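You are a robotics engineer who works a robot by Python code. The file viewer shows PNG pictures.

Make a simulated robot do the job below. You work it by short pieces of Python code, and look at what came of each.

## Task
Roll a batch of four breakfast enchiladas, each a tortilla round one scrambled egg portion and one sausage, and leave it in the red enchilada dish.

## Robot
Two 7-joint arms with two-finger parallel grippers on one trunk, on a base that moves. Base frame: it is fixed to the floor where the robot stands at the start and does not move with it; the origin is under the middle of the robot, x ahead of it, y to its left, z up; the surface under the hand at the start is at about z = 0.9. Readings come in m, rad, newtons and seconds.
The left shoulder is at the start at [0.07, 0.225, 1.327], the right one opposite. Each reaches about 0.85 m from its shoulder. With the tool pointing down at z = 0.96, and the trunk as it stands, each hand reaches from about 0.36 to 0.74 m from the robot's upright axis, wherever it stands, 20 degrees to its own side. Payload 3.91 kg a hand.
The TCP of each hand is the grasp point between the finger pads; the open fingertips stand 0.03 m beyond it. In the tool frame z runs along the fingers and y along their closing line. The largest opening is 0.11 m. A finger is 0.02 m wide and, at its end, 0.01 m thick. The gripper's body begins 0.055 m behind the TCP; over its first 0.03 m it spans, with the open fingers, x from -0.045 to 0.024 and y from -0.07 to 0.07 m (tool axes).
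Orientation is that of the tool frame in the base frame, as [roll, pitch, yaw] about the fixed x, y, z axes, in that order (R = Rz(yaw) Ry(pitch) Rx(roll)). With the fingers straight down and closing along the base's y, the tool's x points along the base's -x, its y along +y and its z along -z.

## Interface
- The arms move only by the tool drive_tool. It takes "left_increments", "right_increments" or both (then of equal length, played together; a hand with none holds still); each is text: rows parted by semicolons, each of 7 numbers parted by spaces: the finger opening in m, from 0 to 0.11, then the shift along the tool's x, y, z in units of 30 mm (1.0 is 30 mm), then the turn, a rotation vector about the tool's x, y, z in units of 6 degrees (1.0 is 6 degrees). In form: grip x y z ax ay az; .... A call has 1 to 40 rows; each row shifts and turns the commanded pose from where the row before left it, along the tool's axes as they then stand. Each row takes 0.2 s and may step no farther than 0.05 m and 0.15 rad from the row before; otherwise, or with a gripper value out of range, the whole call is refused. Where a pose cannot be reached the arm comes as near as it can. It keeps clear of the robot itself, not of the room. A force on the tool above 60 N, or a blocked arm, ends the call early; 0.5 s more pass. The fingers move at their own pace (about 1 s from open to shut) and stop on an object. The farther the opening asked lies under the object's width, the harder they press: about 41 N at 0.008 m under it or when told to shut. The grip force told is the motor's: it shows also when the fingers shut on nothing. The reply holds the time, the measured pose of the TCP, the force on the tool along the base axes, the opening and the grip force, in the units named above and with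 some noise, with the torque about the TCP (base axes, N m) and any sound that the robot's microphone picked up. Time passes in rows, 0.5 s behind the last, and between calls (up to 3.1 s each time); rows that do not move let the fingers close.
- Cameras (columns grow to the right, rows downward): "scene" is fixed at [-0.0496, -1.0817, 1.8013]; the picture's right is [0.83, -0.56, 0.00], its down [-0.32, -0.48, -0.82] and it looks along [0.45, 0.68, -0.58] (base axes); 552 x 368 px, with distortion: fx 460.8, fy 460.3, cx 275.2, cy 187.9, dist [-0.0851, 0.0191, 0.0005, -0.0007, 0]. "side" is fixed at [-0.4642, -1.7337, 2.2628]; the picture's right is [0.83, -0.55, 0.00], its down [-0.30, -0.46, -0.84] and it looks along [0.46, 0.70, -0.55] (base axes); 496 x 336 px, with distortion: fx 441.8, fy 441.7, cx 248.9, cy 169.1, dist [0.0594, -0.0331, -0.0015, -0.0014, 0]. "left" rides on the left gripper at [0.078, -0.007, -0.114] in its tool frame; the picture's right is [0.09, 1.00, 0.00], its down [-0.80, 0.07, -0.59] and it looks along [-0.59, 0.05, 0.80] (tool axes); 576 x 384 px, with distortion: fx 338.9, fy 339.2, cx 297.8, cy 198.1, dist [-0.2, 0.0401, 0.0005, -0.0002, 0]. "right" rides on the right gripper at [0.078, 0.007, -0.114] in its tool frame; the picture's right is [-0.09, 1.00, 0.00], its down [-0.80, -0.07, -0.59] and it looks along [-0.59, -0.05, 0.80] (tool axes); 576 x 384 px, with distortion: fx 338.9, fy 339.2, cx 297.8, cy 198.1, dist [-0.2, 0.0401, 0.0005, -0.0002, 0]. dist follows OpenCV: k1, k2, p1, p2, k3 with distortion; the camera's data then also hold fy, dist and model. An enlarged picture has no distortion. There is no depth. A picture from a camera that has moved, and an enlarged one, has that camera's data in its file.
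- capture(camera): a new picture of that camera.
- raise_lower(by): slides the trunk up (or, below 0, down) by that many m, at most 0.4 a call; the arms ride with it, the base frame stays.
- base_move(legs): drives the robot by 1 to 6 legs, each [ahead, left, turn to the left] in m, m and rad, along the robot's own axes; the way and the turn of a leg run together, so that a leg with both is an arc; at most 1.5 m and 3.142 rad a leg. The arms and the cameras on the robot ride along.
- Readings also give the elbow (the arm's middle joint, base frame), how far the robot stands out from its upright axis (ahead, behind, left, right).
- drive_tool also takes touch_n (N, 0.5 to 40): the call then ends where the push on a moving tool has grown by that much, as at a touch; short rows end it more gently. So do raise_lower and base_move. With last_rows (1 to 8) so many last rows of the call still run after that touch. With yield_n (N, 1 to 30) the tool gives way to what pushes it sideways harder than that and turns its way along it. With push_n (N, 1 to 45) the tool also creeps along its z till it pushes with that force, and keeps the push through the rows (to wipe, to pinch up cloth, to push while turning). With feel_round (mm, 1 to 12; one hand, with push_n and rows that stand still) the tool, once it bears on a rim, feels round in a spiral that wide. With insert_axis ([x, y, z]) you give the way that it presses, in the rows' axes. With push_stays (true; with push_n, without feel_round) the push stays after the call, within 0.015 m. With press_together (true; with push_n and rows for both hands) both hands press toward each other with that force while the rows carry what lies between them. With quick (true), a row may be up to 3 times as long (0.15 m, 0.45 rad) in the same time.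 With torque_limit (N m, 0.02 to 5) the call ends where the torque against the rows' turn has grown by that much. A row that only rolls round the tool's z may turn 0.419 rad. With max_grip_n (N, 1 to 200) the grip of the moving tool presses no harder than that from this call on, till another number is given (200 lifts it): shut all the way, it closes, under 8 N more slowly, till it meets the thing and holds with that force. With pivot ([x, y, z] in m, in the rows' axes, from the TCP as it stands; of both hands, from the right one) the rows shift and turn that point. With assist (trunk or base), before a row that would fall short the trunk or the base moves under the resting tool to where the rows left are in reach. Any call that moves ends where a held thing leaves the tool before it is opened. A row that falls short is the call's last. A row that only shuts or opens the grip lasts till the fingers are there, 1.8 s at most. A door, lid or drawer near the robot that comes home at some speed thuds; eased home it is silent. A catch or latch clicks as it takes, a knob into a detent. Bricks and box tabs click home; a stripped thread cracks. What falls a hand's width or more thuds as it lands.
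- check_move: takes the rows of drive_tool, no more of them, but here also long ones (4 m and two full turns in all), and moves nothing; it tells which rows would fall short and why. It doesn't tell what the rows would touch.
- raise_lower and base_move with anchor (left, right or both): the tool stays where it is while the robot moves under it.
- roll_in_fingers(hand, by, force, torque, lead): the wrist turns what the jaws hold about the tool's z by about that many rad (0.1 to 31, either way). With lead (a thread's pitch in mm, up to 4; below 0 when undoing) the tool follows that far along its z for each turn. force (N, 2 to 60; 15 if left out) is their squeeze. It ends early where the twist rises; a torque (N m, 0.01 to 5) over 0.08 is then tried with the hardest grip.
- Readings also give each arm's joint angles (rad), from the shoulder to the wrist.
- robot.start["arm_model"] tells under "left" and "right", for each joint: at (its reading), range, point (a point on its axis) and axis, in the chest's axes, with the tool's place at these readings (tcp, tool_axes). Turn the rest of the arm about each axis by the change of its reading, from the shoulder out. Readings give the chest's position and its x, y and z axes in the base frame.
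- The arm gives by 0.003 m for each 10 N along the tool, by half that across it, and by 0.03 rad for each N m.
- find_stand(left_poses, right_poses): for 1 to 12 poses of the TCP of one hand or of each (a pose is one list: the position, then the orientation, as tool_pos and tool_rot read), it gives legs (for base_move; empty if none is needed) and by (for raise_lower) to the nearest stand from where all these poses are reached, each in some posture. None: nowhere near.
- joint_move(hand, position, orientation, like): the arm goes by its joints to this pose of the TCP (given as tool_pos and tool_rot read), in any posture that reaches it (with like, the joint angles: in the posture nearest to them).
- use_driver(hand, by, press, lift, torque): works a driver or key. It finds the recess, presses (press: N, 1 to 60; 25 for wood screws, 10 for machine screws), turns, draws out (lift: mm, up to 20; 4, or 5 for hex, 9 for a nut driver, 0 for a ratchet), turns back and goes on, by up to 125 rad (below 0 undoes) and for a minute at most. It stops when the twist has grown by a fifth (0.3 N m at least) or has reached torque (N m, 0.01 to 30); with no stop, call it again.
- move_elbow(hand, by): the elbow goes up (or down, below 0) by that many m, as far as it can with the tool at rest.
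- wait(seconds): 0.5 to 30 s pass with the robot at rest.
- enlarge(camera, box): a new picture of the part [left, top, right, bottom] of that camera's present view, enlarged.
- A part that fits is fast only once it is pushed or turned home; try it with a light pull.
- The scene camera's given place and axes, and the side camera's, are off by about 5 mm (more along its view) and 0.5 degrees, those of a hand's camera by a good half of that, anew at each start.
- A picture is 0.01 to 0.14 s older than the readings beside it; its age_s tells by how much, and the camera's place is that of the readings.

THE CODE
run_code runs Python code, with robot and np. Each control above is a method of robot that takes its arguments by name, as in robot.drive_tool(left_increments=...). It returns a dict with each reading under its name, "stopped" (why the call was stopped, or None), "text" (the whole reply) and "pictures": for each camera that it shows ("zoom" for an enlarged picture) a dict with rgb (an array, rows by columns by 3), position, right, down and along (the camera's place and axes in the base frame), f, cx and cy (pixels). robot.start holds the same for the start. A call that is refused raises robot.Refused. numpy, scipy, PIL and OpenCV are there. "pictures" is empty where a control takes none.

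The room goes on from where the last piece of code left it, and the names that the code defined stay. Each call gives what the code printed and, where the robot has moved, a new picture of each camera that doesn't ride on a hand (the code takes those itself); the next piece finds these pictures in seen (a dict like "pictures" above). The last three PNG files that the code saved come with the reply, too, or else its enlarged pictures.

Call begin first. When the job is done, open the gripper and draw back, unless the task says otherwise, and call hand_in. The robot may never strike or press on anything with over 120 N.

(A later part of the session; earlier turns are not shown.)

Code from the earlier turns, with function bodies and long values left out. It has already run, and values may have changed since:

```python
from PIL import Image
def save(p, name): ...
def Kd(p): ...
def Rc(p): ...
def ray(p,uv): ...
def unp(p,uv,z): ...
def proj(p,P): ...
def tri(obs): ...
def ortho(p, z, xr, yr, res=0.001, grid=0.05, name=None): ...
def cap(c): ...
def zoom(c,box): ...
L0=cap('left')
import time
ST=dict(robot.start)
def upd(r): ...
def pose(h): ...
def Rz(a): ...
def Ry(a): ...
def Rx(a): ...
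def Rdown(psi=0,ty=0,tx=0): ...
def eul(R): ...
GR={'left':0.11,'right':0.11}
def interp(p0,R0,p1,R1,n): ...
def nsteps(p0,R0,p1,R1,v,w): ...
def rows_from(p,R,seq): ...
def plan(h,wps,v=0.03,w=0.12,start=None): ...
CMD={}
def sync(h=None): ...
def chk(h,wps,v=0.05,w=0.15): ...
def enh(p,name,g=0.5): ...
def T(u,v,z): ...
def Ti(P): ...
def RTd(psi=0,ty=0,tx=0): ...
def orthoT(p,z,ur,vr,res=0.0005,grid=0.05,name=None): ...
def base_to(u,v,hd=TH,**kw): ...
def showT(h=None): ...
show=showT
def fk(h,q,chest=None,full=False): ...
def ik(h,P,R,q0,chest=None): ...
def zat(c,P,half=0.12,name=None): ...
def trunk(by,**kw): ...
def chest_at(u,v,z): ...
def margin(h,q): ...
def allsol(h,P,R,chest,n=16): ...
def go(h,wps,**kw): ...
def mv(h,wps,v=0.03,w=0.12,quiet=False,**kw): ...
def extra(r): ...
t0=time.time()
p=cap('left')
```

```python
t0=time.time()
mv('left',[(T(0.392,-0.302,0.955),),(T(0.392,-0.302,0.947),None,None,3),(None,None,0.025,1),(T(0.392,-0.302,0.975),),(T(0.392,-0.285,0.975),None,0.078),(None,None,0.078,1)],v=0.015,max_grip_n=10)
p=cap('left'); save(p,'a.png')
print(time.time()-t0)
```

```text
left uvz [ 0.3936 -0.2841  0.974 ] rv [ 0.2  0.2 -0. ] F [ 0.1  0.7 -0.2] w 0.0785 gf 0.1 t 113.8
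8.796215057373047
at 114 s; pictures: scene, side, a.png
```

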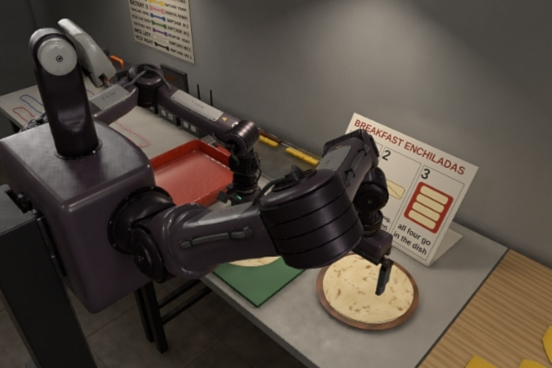

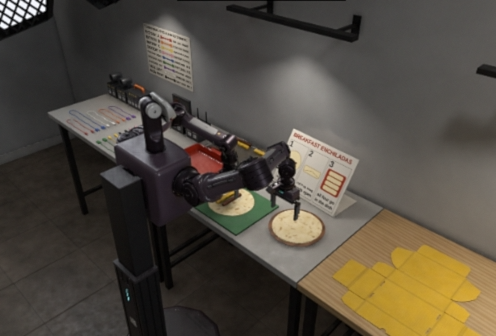

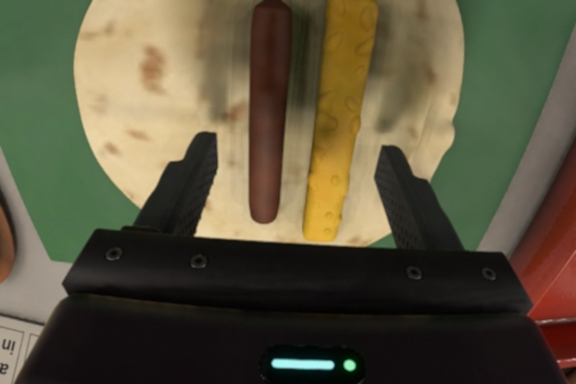

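```python
t0=time.time()
mv('left',[(T(0.392,-0.284,0.9485),None,0.07),(None,None,0.043,6),(None,None,0.043,2)],v=0.015,max_grip_n=8)
p=cap('left'); save(p,'a.png')
mv('left',[(None,None,0.06,1),(T(0.392,-0.284,0.98),),(T(0.39,-0.29,1.08),None,0.11)])
p=cap('left'); orthoT(p,0.914,(0.25,0.55),(-0.45,-0.15),name='b.png')
print(time.time()-t0)
```

```text
left uvz [ 0.3935 -0.2857  0.9478] rv [ 0.3  0.2 -0.1] F [-0.8 -1.4 -0.6] w 0.0457 gf 10.3 t 117.4
left uvz [ 0.3927 -0.2893  1.0794] rv [ 0.3  0.2 -0.1] F [ 0.6 -0.   0.7] w 0.1093 gf 0.2 t 120.4
20.42775797843933
at 120 s; pictures: scene, side, a.png, b.png
```

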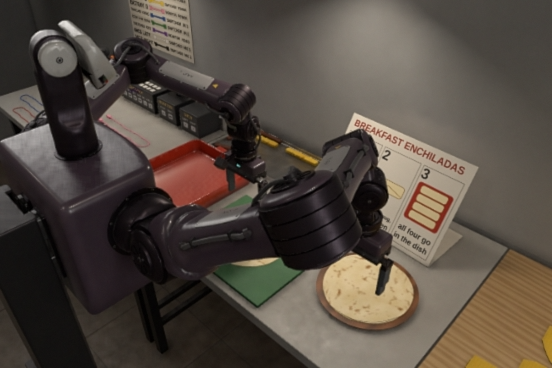

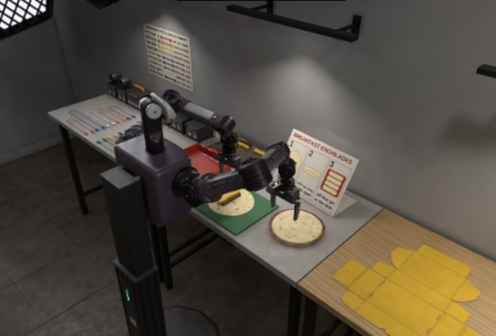

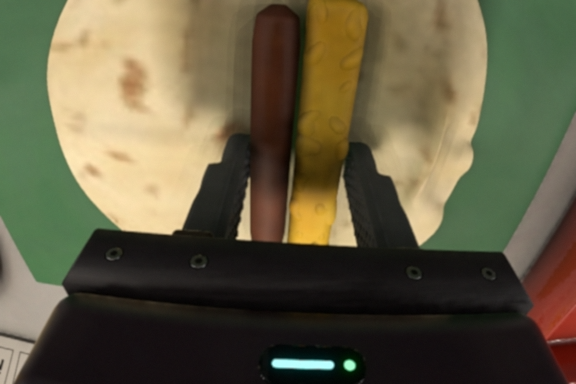

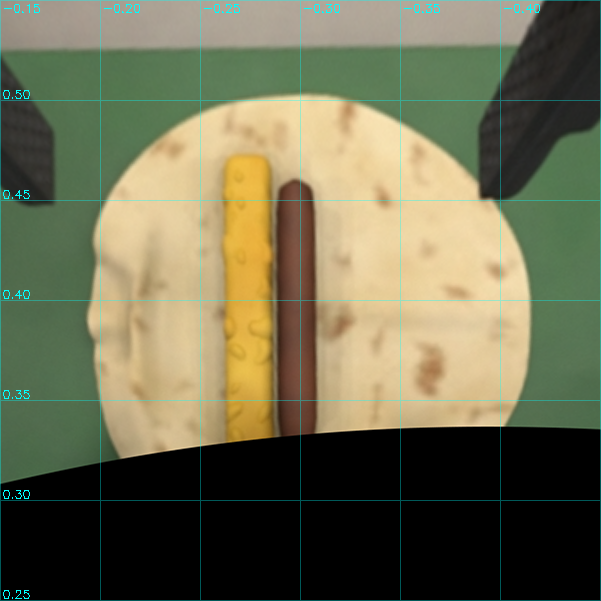

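```python
t0=time.time()
go('left',[(T(0.39,-0.10,1.17),RTd(0),0.11)])
go('right',[(T(0.39,-0.62,1.15),RTd(0),0.026)])
base_to(-0.09,0.0); trunk(-0.06); show()
go('right',[(T(0.392,-0.214,1.0),RTd(0),0.026),(T(0.392,-0.214,0.962),RTd(0),0.026)])
print(ST['right_joint angles'])
p=cap('right'); save(p,'a.png'); orthoT(p,0.916,(0.33,0.47),(-0.32,-0.15),0.00025,0.02,name='b.png')
zat('scene',T(0.39,-0.27,0.93),0.14,'c.png')
print(time.time()-t0)
```

```text
left uvz [ 0.3923 -0.099   1.1678] rv [ 0.3  0.2 -0.1] F [-0.4  1.   0.7] w 0.1093 gf 0.0 t 122.6
right uvz [ 0.391  -0.6172  1.15  ] rv [ 0.1 -0.1  0.1] F [-1.1  0.2  0.8] w 0.0881 gf 0.3 t 124.2
base [-0.0881 -0.002   0.    ] 11.86022635920804
trunk [-0.753, 0.187] [-0.0823, -0.0207, 1.2572]
left uvz [0.3848 0.2313 1.1076] rv [ 0.3  0.1 -0.2] F [ 0.7 -0.4 -0.1] w 0.1093 gf 0.1 t 129.7
right uvz [ 0.3874 -0.2874  1.0886] rv [ 0.1  0.4 -0.3] F [0.7 0.5 0.9] w 0.0285 gf 0.0 t 129.7
right uvz [ 0.3902 -0.2137  0.9622] rv [ 0.  -0.2 -0. ] F [ 0.2  0.3 -0.4] w 0.0313 gf 0.0 t 133.2
[-1.03, 2.534, 0.721, 1.834, -0.963, 0.288, 2.702]
19.47599959373474
at 133 s; pictures: scene, side, a.png, b.png, c.png
```

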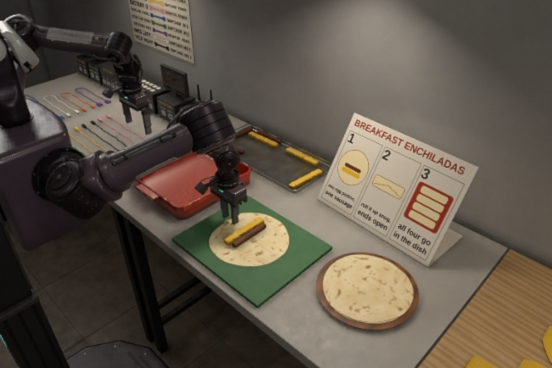

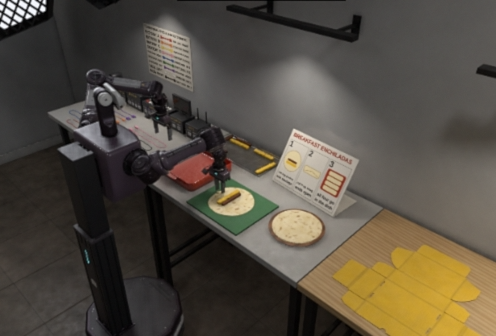

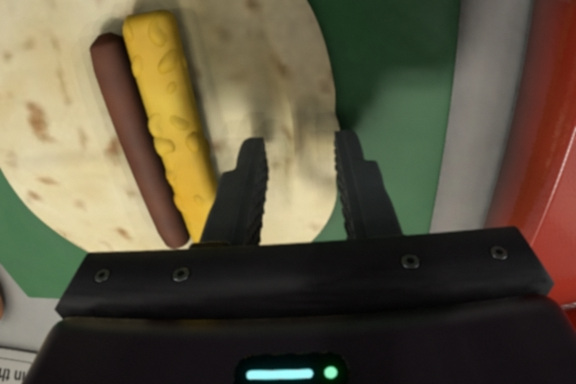

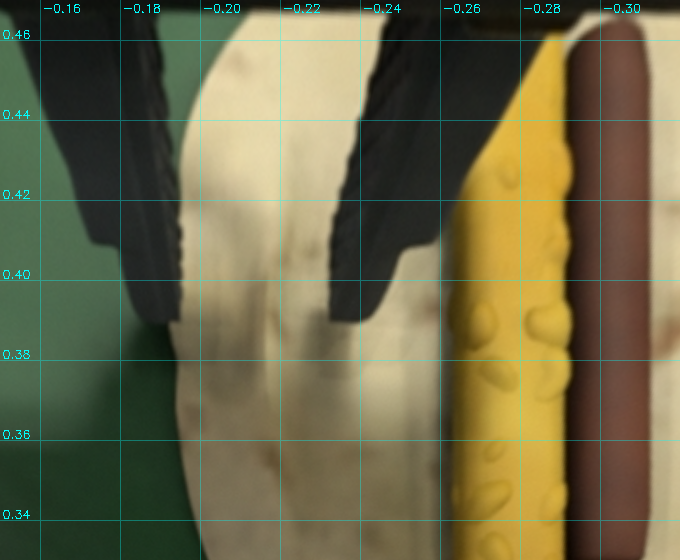

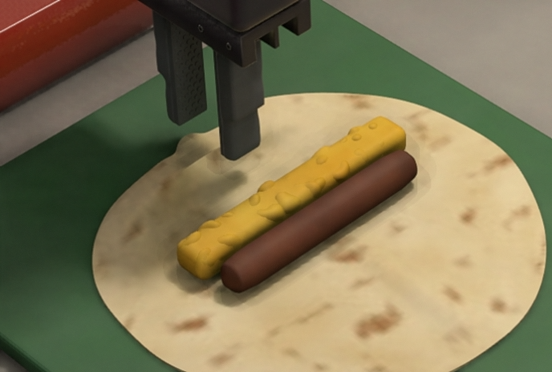

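```python
t0=time.time()
GR['right']=0.025
mv('right',[(T(0.395,-0.203,0.956),RTd(0),0.025,3)],max_grip_n=200)
mv('right',[(T(0.395,-0.203,0.938),)],v=0.002,touch_n=2)
p=cap('right'); save(p,'a.png'); 
zat('scene',T(0.39,-0.24,0.93),0.11,'c.png')
print(time.time()-t0)
```

```text
right uvz [ 0.3933 -0.2032  0.9565] rv [ 0.  -0.2 -0. ] F [-0.4  0.8 -0.1] w 0.0246 gf 0.1 t 134.2
  >> stopped in row 8 (right hand): the force on the tool changed by as much as was asked; the commanded pose now lies on the row's line, as far along as the tool got
right uvz [ 0.3937 -0.2037  0.9446] rv [ 0.  -0.2 -0. ] F [-0.3  0.7  0.2] w 0.0246 gf 0.0 t 136.3
14.809164047241211
at 136 s; pictures: scene, side, a.png, c.png
```

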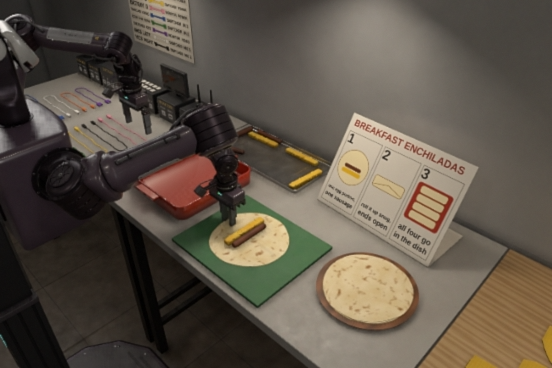

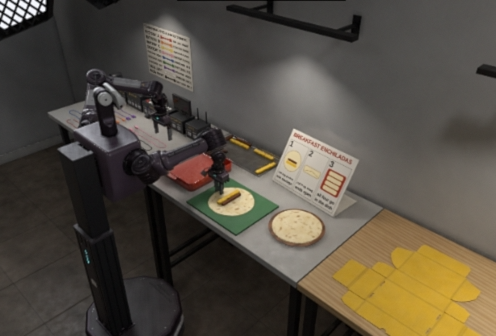

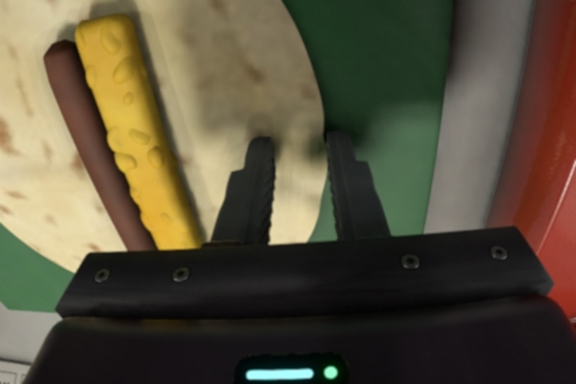

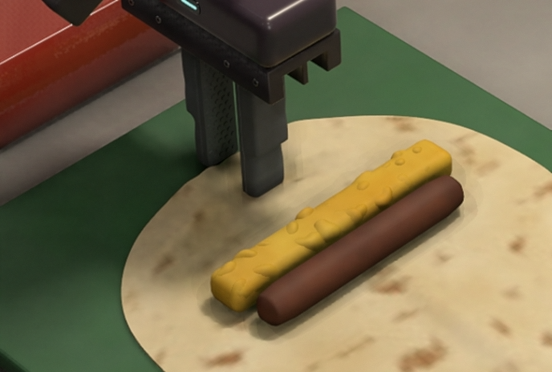

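```python
t0=time.time()
def tip(u,v,z,tx=0,psi=0,ty=0):
    R=RTd(psi,ty,tx); return (T(u,v,z)-0.03*R[:,2],R)
def tipnow(h):
    p,R=pose(h); return np.round(Ti(p+0.03*R[:,2]),4)
go('right',[tip(0.395,-0.2025,0.914,3)+(0.025,2)])
mv('right',[(None,None,0.025,3)],push_n=2.5)
P,R=CMD['right']
mv('right',[(None,None,0.0,1),(P+T(0,-0.008,0),None,0.0,2),(None,None,0.0,2)],max_grip_n=15)
p=cap('right'); save(p,'a.png'); 
zat('scene',T(0.39,-0.24,0.93),0.11,'c.png')
print(tipnow('right'),time.time()-t0)
```

```text
right uvz [ 0.3931 -0.2025  0.9446] rv [ 2.3 -0.3  0.2] F [0.2 0.4 0.2] w 0.0246 gf 0.2 t 137.0
right uvz [ 0.3929 -0.2022  0.9443] rv [ 2.4 -0.4  0.4] F [1.1 0.6 1.5] w 0.0245 gf 0.0 t 137.9
right uvz [ 0.3916 -0.2102  0.944 ] rv [2.2 0.  0.2] F [0.4 0.7 1.8] w 0.0029 gf 16.4 t 140.8
[ 0.3915 -0.2114  0.914 ] 23.17034077644348
at 141 s; pictures: scene, side, a.png, c.png
```

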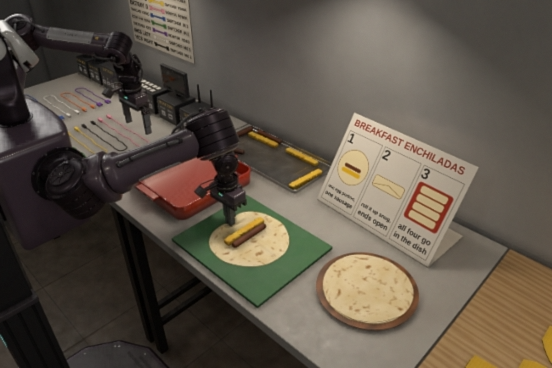

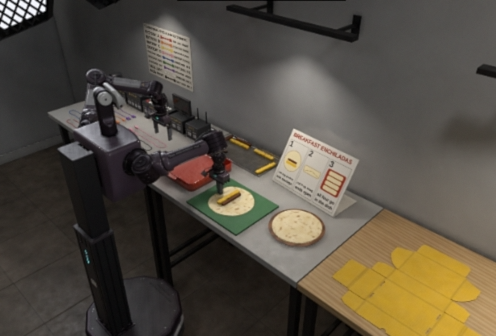

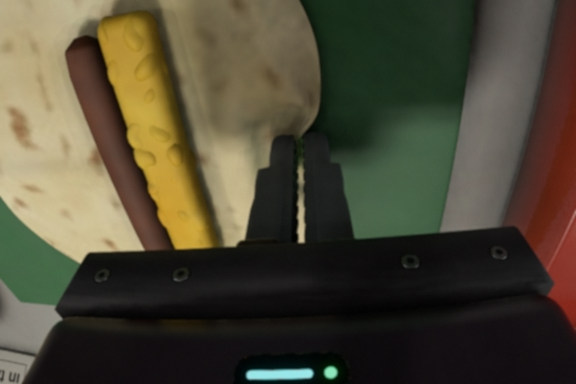

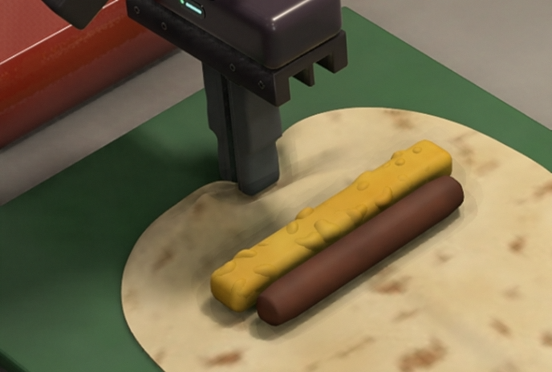

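```python
t0=time.time()
go('right',[tip(0.393,-0.221,0.939,-5),tip(0.393,-0.242,0.957,-15),tip(0.393,-0.266,0.961,-25)],v=0.01)
p=cap('right'); save(p,'a.png'); 
zat('scene',T(0.39,-0.26,0.93),0.13,'c.png')
print(tipnow('right'),time.time()-t0)
```

```text
right uvz [ 0.3908 -0.2799  0.9861] rv [-25.8  -0.3   0.1] F [ 0.1  0.1 -0.1] w 0.0029 gf 16.8 t 143.9
[ 0.3909 -0.2668  0.9591] 16.69040584564209
at 144 s; pictures: scene, side, a.png, c.png
```

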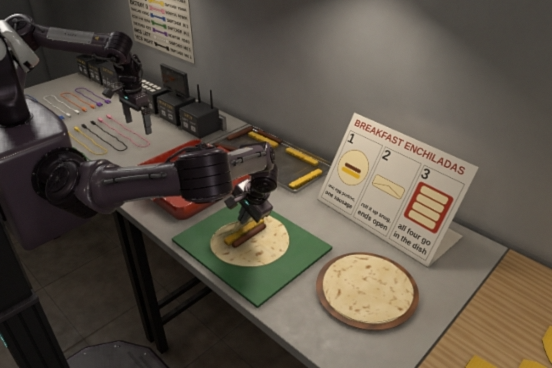

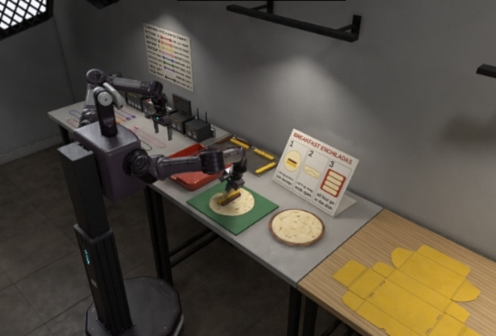

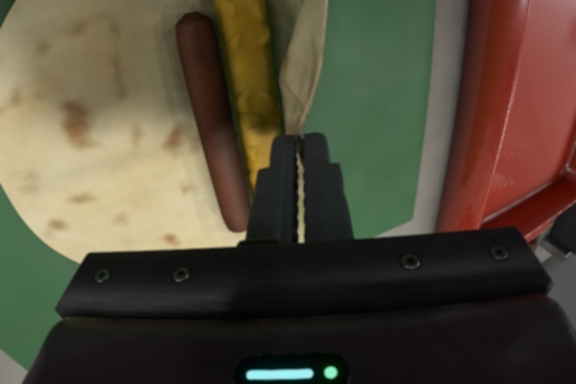

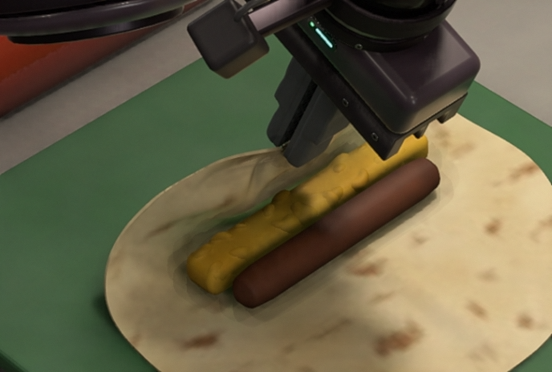

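```python
enh(zat('scene',T(0.37,-0.265,0.93),0.06),'c.png',0.7)
enh(zoom('right',[190,0,400,140]),'a.png',0.7)
enh(zat('side',T(0.37,-0.265,0.93),0.06),'b.png',0.7)
```

```text
at 144 s; pictures: c.png, a.png, b.png
```

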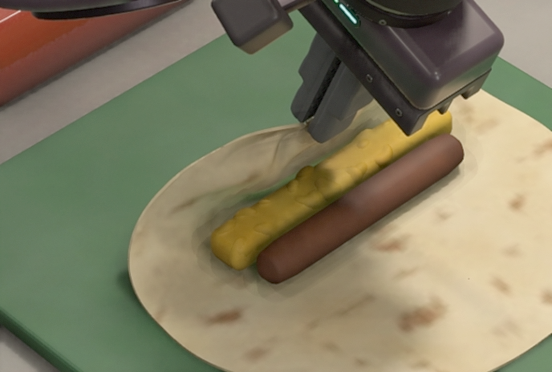

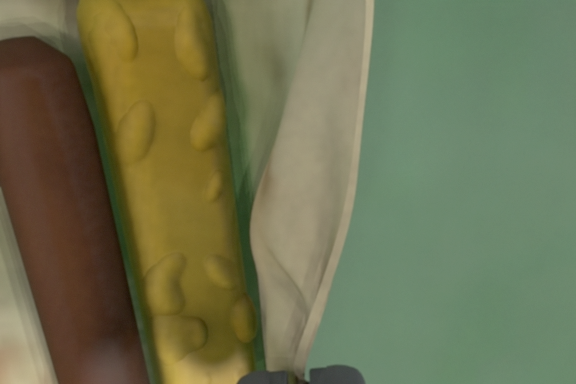

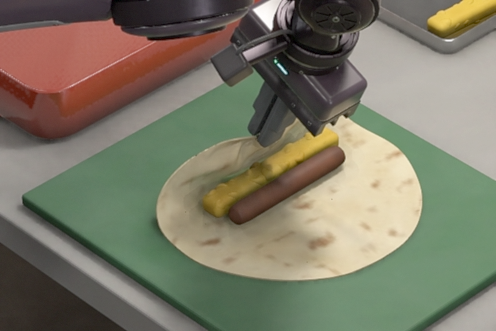

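```python
t0=time.time()
go('right',[tip(0.393,-0.288,0.957,-38),tip(0.393,-0.306,0.948,-45)],v=0.008)
p=cap('right'); save(p,'a.png'); 
zat('scene',T(0.39,-0.28,0.93),0.15,'c.png'); zat('side',T(0.39,-0.28,0.93),0.15,'b.png')
print(tipnow('right'),time.time()-t0)
```

```text
right uvz [ 0.3909 -0.3296  0.9658] rv [-45.9  -0.3   0.1] F [-0.1  0.4  0.2] w 0.0026 gf 15.0 t 145.8
[ 0.3911 -0.308   0.9449] 13.787304162979126
at 146 s; pictures: scene, side, a.png, c.png, b.png
```

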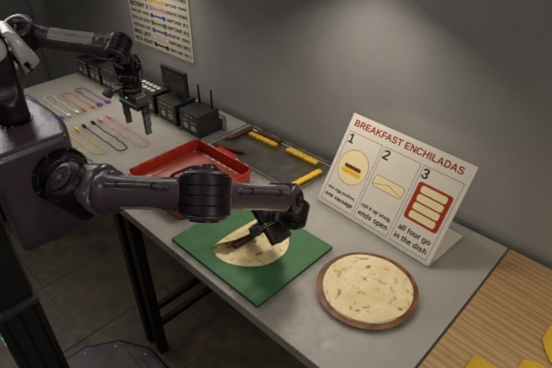

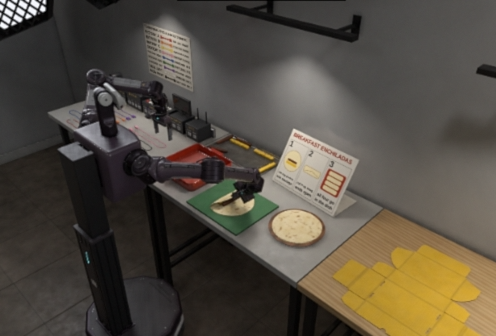

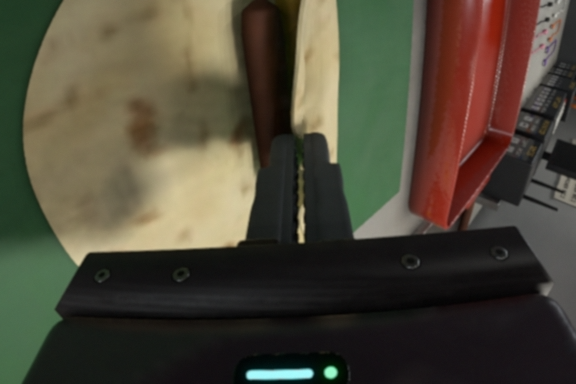

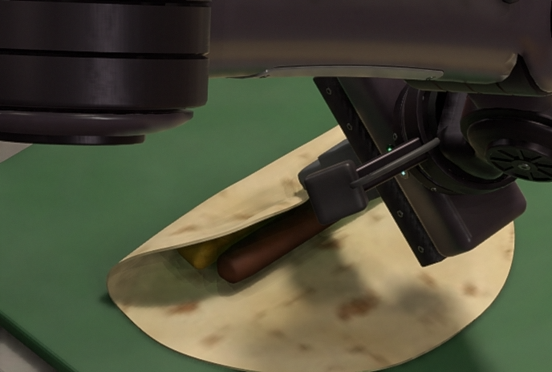

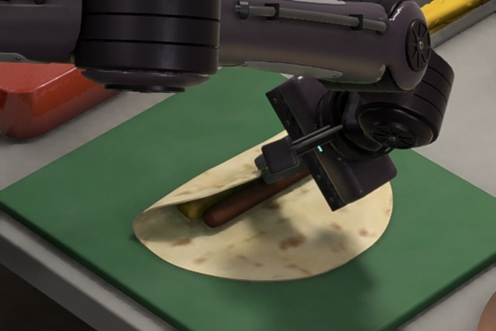

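```python
t0=time.time()
z=zat('scene',T(0.39,-0.28,0.93),0.15); orthoT(z,0.923,(0.26,0.5),(-0.44,-0.2),0.0004,0.02,name='b.png')
go('right',[tip(0.393,-0.318,0.945,-45),tip(0.393,-0.326,0.938,-42)],v=0.005)
p=cap('right'); save(p,'a.png'); 
zat('scene',T(0.39,-0.28,0.93),0.15,'c.png')
print(tipnow('right'),time.time()-t0)
```

```text
right uvz [ 0.3906 -0.3481  0.9568] rv [-42.9  -0.4   0.1] F [0.3 0.3 0.9] w 0.0029 gf 15.2 t 147.4
[ 0.3908 -0.3277  0.9348] 12.480577230453491
at 147 s; pictures: scene, side, b.png, a.png, c.png
```

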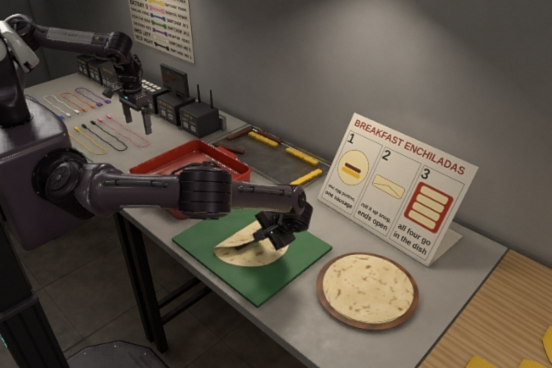

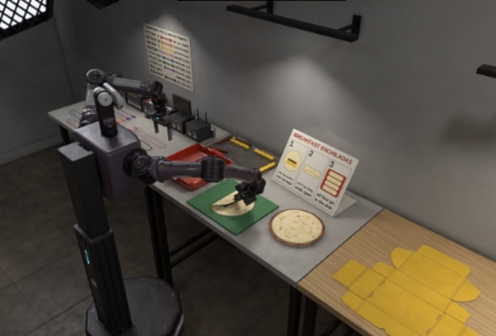

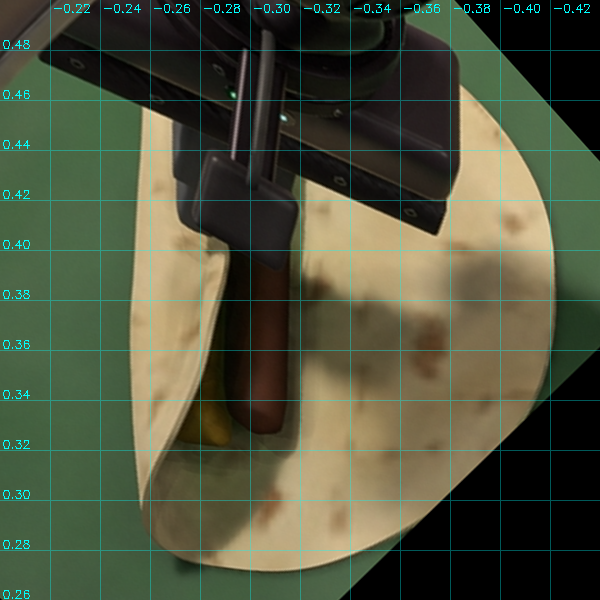

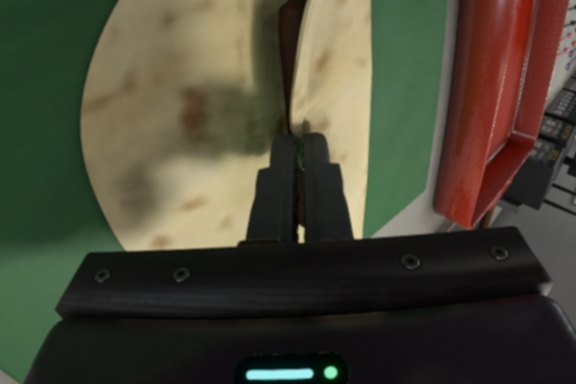

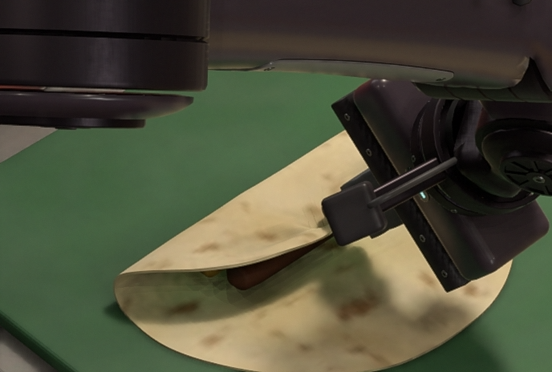

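```python
t0=time.time()
go('right',[tip(0.393,-0.328,0.934,-40),(None,None,0.018,1),(None,None,0.018,1)],v=0.005)
save(cap('right'),'a.png')
go('right',[tip(0.393,-0.35,0.945,-40),tip(0.385,-0.34,1.04,-10)],v=0.02)
p=cap('right'); save(p,'b.png'); 
zat('scene',T(0.39,-0.28,0.93),0.15,'c.png')
print(tipnow('right'),time.time()-t0)
```

```text
right uvz [ 0.3916 -0.3489  0.9536] rv [-40.9  -0.1   0.1] F [ 0.  -0.4  0.1] w 0.0178 gf 0.0 t 148.5
right uvz [ 0.3829 -0.3494  1.0658] rv [-10.9  -0.4   0.2] F [-0.4  0.3  0.3] w 0.0178 gf 0.1 t 150.7
[ 0.3831 -0.3438  1.0363] 16.30686044692993
at 151 s; pictures: scene, side, a.png, b.png, c.png
```

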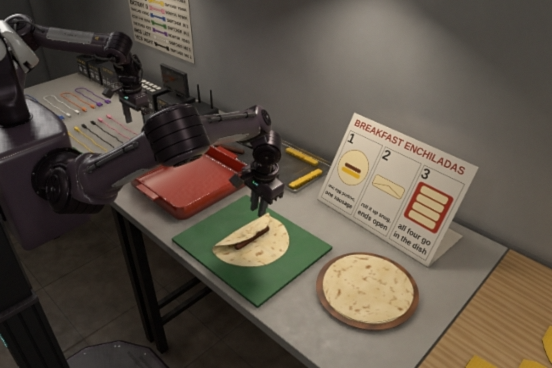

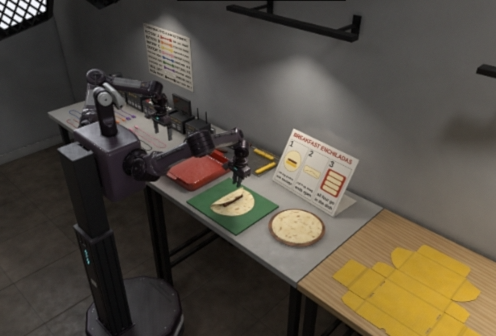

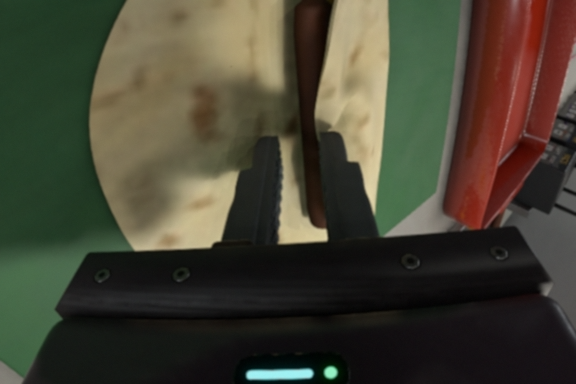

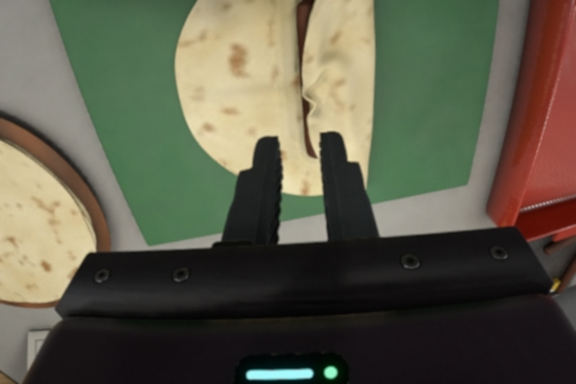

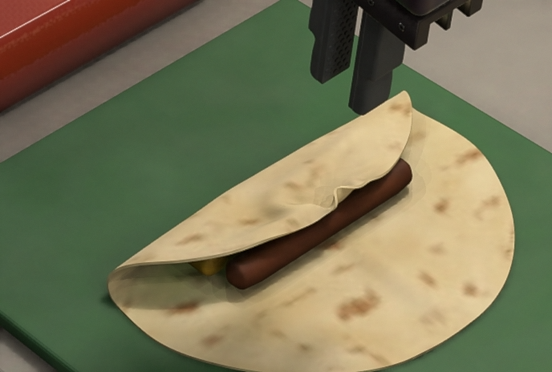

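```python
t0=time.time()
go('right',[(T(0.36,-0.31,1.08),RTd(0),0.11)])
pa=cap('right'); orthoT(pa,0.925,(0.25,0.53),(-0.45,-0.2),0.0004,0.02,name='a.png')
go('right',[(T(0.27,-0.29,1.0),RTd(0,-25),0.11)])
pb=cap('right'); save(pb,'b.png'); zat('right',T(0.3,-0.3,0.925),0.08,'c.png')
print(time.time()-t0)
```

```text
right uvz [ 0.3565 -0.3143  1.0768] rv [-0.8 -0.1  0.2] F [-0.9  0.1  0.6] w 0.1073 gf 2.7 t 152.2
right uvz [ 0.2684 -0.292   0.9975] rv [ -1.1 -25.2   0.3] F [ 1.2  0.3 -0.4] w 0.1099 gf 0.1 t 154.1
10.666813373565674
at 154 s; pictures: scene, side, a.png, b.png, c.png
```

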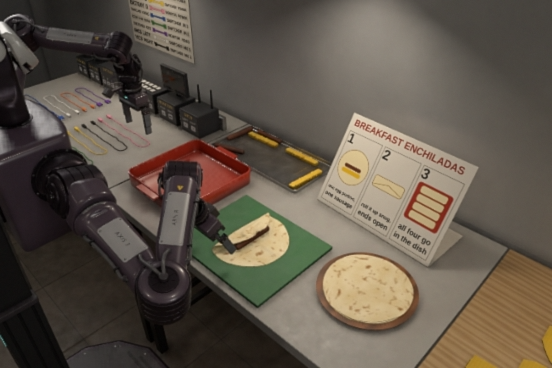

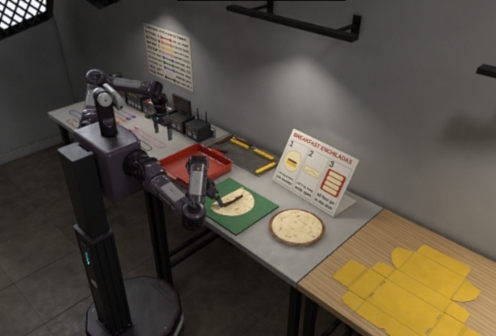

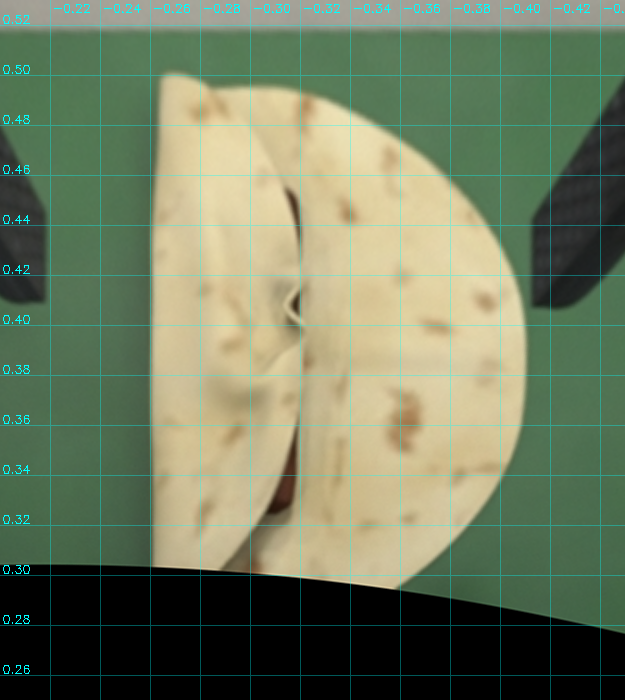

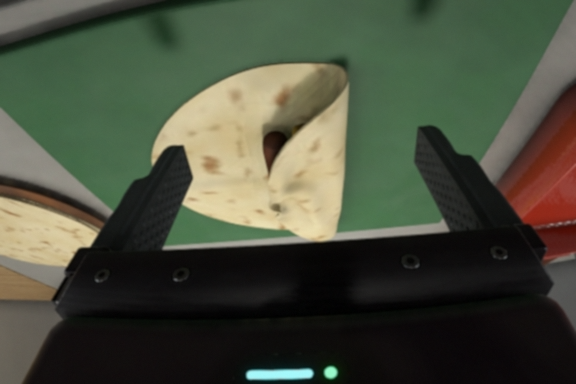

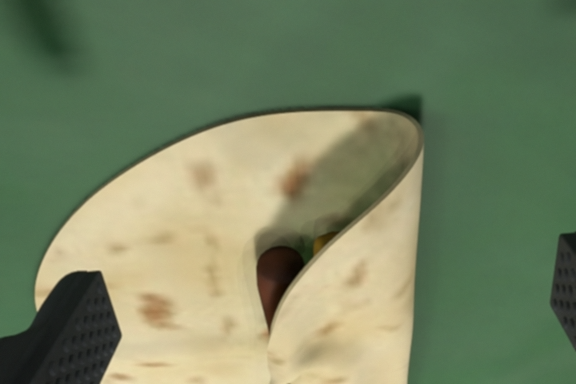

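```python
upd(robot.wait(seconds=0.5)); print(np.round(Ti(CMD['right'][0]),4)); sync(); show()
poses=[tip(0.39,-0.405,0.914,-3),tip(0.39,-0.31,1.01,10),tip(0.39,-0.24,0.94,25),tip(0.39,-0.24,0.94,40)]
for b in [(-0.09,0.0,1.257),(-0.09,0.08,1.257),(-0.09,0.14,1.257),(-0.09,0.14,1.2),(-0.03,0.1,1.2)]:
    print(b)
    for q0 in ([-1.03, 2.4, 0.721, 1.834, -0.963, 0.288, 2.6],[1.84,0.68,-2.07,1.71,-1.22,0.17,2.57]):
        out=[]
        for P,R in poses:
            q,e,a=ik('right',P,R,np.array(q0),chest_at(*b)); out.append((round(e,3),round(a,2),round(margin('right',q),2)))
        print('   ',[tuple(float(x) for x in o) for o in out])
```

```text
[ 0.27 -0.29  1.  ]
left uvz [0.3837 0.2312 1.1076] rv [ 0.3  0.1 -0.2] F [-0.2  0.  -0.2] w 0.1093 gf 0.1 t 154.6
right uvz [ 0.2685 -0.2921  0.9971] rv [ -1.  -25.    0.3] F [ 0.6 -0.1  0.2] w 0.1099 gf 0.2 t 154.6
(-0.09, 0.0, 1.257)
    [(0.0, 0.0, 0.25), (0.0, 0.0, 0.1), (0.02, 0.13, 0.0), (0.045, 0.3, 0.0)]
    [(0.0, 0.0, 0.18), (0.0, 0.0, 0.13), (0.0, 0.0, 0.16), (0.0, 0.0, 0.06)]
(-0.09, 0.08, 1.257)
    [(0.0, 0.0, 0.25), (0.0, 0.0, 0.19), (0.0, 0.0, 0.0), (0.024, 0.16, 0.0)]
    [(0.0, 0.0, 0.16), (0.0, 0.0, 0.07), (0.0, 0.0, 0.13), (0.0, 0.0, 0.02)]
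(-0.09, 0.14, 1.257)
    [(0.0, 0.0, 0.2), (0.0, 0.0, 0.24), (0.0, 0.0, 0.05), (0.009, 0.06, 0.0)]
    [(0.0, 0.0, 0.15), (0.0, 0.0, 0.03), (0.0, 0.0, 0.11), (0.0, 0.0, 0.02)]
(-0.09, 0.14, 1.2)
    [(0.0, 0.0, 0.32), (0.0, 0.0, 0.18), (0.0, 0.0, 0.04), (0.007, 0.07, 0.0)]
    [(0.0, 0.0, 0.06), (0.0, 0.0, 0.0), (0.0, 0.0, 0.08), (0.0, 0.0, 0.0)]
(-0.03, 0.1, 1.2)
    [(0.0, 0.0, 0.45), (0.0, 0.0, 0.23), (0.0, 0.0, 0.05), (0.009, 0.1, 0.0)]
    [(0.0, 0.0, 0.0), (0.015, 0.02, 0.0), (0.0, 0.0, 0.06), (0.0, 0.0, 0.0)]
at 155 s; pictures: scene, side
```

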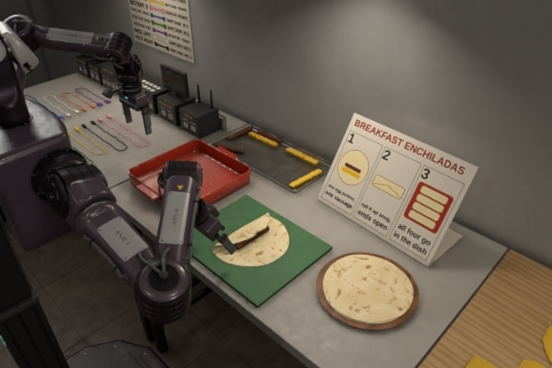

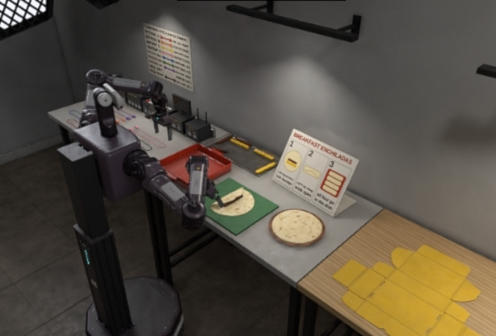

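```python
t0=time.time()
go('right',[(T(0.33,-0.33,1.08),RTd(0,-15),0.11),(T(0.36,-0.40,1.12),RTd(0,-15),0.11)])
P=T(0.38,-0.40,1.08);R=RTd(0,-8)
q,e,a=ik('right',P,R,np.array([1.84,0.68,-2.07,1.71,-1.22,0.17,2.57])); print(q,e,a)
r=upd(robot.joint_move(hand='right',position=list(P),orientation=eul(R),like=list(q))); extra(r)
upd(robot.wait(seconds=0.5)); CMD['right']=(P,R); show(); print(ST['right_joint angles'])
print(time.time()-t0)
```

```text
right uvz [ 0.3591 -0.3993  1.1231] rv [  0.2 -15.1   0.1] F [-0.3  0.5  0.1] w 0.1099 gf 0.1 t 156.3
[ 2.30575657  1.21380761 -2.20635677  1.76777517 -1.46305656  0.18064751
  2.06813333] 1.4268617029628703e-05 5.9898780678113126e-05
left uvz [0.3856 0.2314 1.1076] rv [ 0.3  0.1 -0.2] F [ 0.8  0.1 -0.1] w 0.1093 gf 0.1 t 162.0
right uvz [ 0.3806 -0.4005  1.0807] rv [-0.1 -7.8  0.2] F [ 0.2  0.9 -0.9] w 0.1099 gf 0.0 t 162.0
[2.335, 1.225, -2.217, 1.794, -1.475, 0.183, 2.084]
7.637207269668579
at 162 s; pictures: scene, side
```

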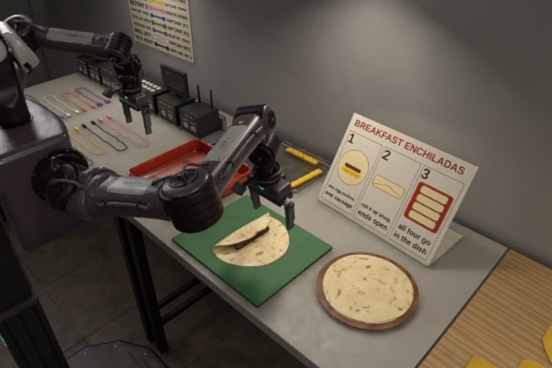

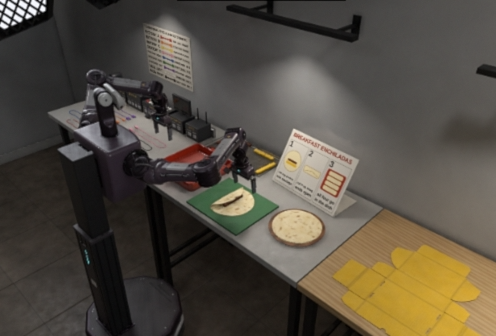

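```python
t0=time.time()
trunk(0.06,anchor='right')
go('right',[tip(0.39,-0.403,0.935,0)+(0.026,)]); mv('right',[(None,None,0.026,1)],max_grip_n=200)
p=cap('right'); orthoT(p,0.914,(0.33,0.47),(-0.46,-0.29),0.00025,0.02,name='b.png')
print(ST['right_joint angles'])
chk('right',[tip(0.39,-0.405,0.914,-3),tip(0.39,-0.37,0.975,0),tip(0.39,-0.31,1.01,10),tip(0.39,-0.26,0.97,30),tip(0.39,-0.24,0.94,40)])
print(time.time()-t0)
```

```text
trunk [-0.814, 0.126] [-0.0818, -0.0208, 1.3191]
right uvz [ 0.3916 -0.4021  0.9654] rv [ 0.1 -0.1 -0.4] F [-0.3  0.4  0.7] w 0.095 gf 0.4 t 164.9
right uvz [ 0.3905 -0.4038  0.9668] rv [ 0.1 -0.3 -0.3] F [0.1 0.7 0.8] w 0.0263 gf 0.0 t 165.9
[1.808, 1.077, -2.203, 1.564, -1.143, 0.106, 2.039]
every row is in reach
6.70060396194458
at 166 s; pictures: scene, side, b.png
```

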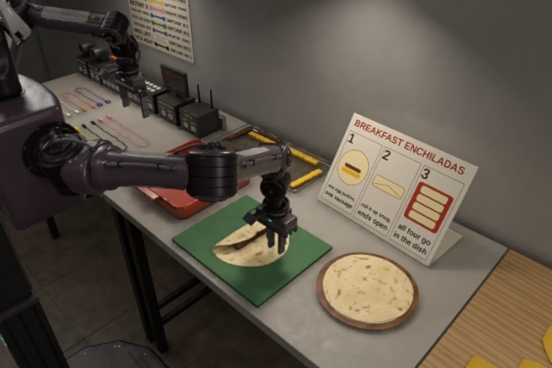

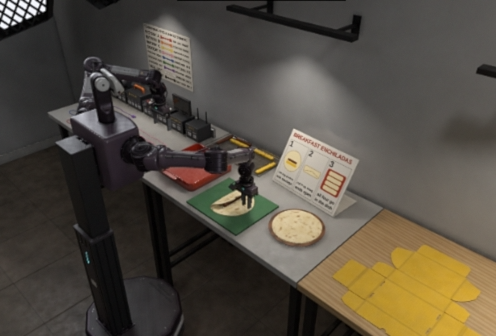

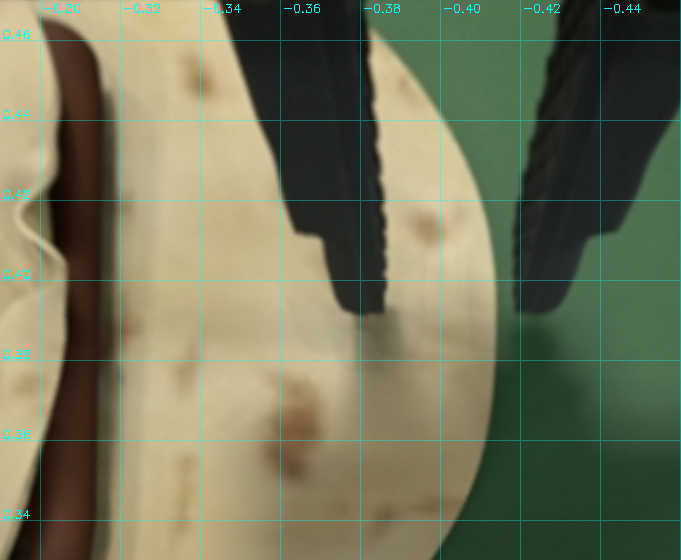

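```python
t0=time.time()
def pinch(h,u,v,tx,shift,z0=0.922,zmin=0.908,push=2.5):
    g=GR[h]
    mv(h,[tip(u,v,z0,tx)],v=0.01,quiet=True)
    mv(h,[tip(u,v,zmin,tx)],v=0.002,touch_n=2,quiet=True)
    mv(h,[(None,None,g,3)],push_n=push)
    P,R=CMD[h]
    mv(h,[(None,None,0.0,1),(P+T(0,shift,0),None,0.0,2),(None,None,0.0,1)],max_grip_n=15)
    print('tip',tipnow(h))
pinch('right',0.39,-0.402,-3,0.008)
save(cap('right'),'a.png')
go('right',[tip(0.39,-0.385,0.94,0)],v=0.01)
save(cap('right'),'b.png');zat('scene',T(0.39,-0.32,0.93),0.15,'c.png')
print(time.time()-t0)
```

```text
>> stopped in row 6 (right hand): the force on the tool changed by as much as was asked; the commanded pose now lies on the row's line, as far along as the tool got
right uvz [ 0.3908 -0.4058  0.9447] rv [-2.8  0.1 -0.4] F [-0.7 -0.4  2.4] w 0.0261 gf 0.1 t 169.2
right uvz [ 0.3911 -0.398   0.9426] rv [-2.7  0.1 -0.1] F [-0.3 -0.9  3. ] w 0.0032 gf 14.7 t 171.8
tip [ 0.3911 -0.3966  0.9126]
right uvz [ 0.3915 -0.3869  0.9682] rv [ 0.1 -0.2 -0.1] F [ 0.6  0.1 -0.7] w 0.0032 gf 14.1 t 172.8
28.133562088012695
at 173 s; pictures: scene, side, a.png, b.png, c.png
```

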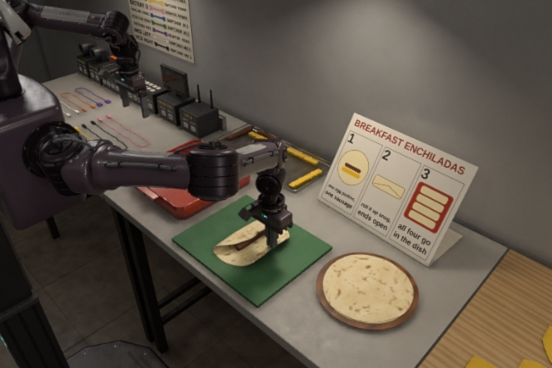

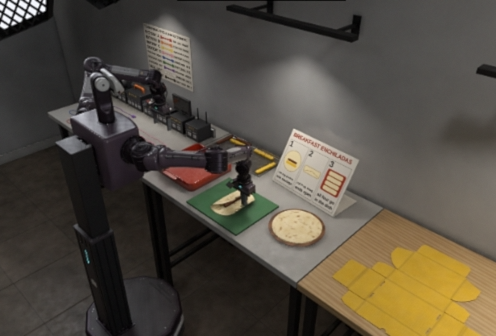

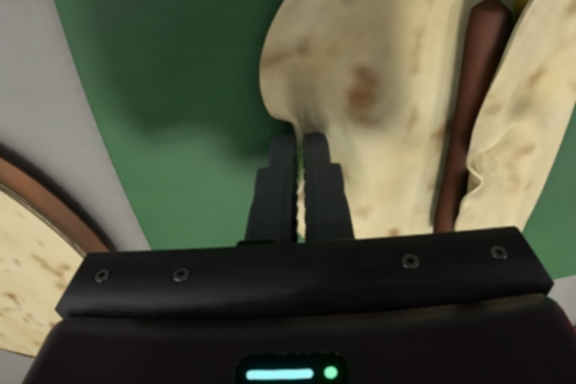

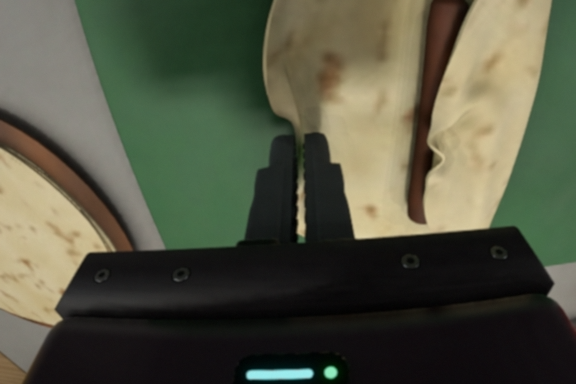

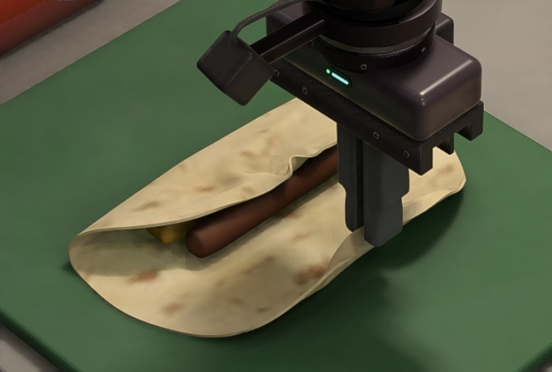

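```python
t0=time.time()
go('right',[tip(0.39,-0.362,0.975,3),tip(0.39,-0.325,0.993,10),tip(0.39,-0.29,0.988,20),tip(0.39,-0.268,0.973,30)],v=0.012)
save(cap('right'),'b.png');zat('scene',T(0.39,-0.29,0.93),0.15,'c.png')
print(tipnow('right'),time.time()-t0)
```

```text
right uvz [ 0.3914 -0.2533  0.9971] rv [29.8 -0.2  0.1] F [ 1.   0.7 -1.1] w 0.0032 gf 14.6 t 176.8
[ 0.3915 -0.2682  0.9711] 18.226900339126587
at 177 s; pictures: scene, side, b.png, c.png
```

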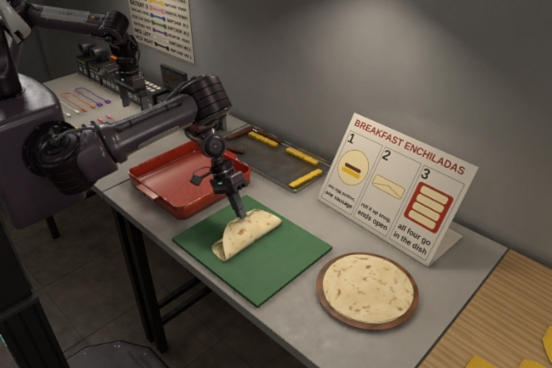

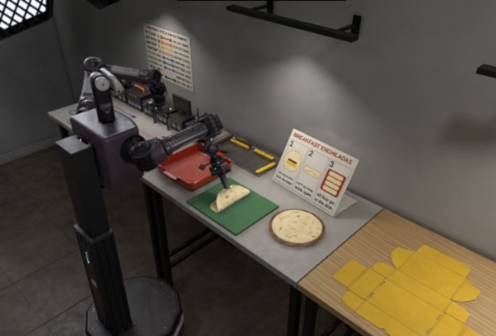

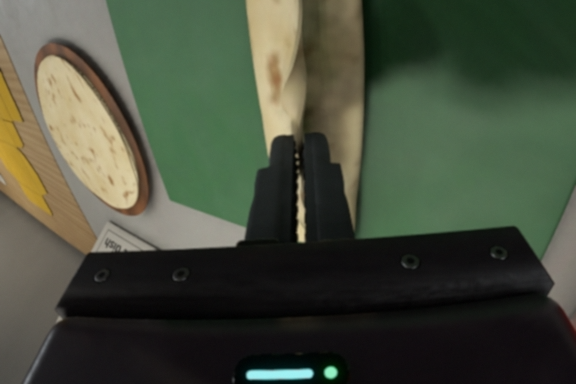

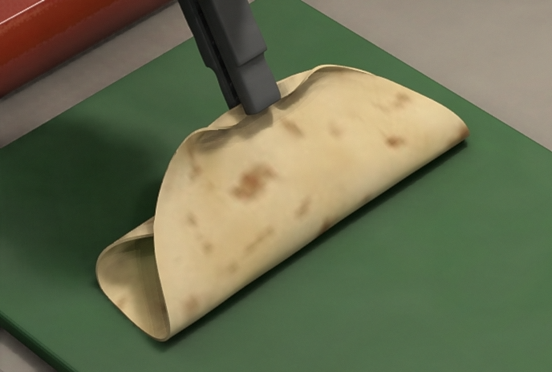

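```python
zs=zoom('scene',[115,125,265,225]); zd=zoom('side',[140,130,250,204])
save(zs,'a.png'); save(zd,'b.png')
a=orthoT(zs,0.955,(0.22,0.68),(-0.15,0.28),0.001); b=orthoT(L0,0.955,(0.22,0.68),(-0.15,0.28),0.001)
Image.fromarray(np.hstack([a,b])).save('c.png')
```

```text
at 177 s; pictures: a.png, b.png, c.png
```

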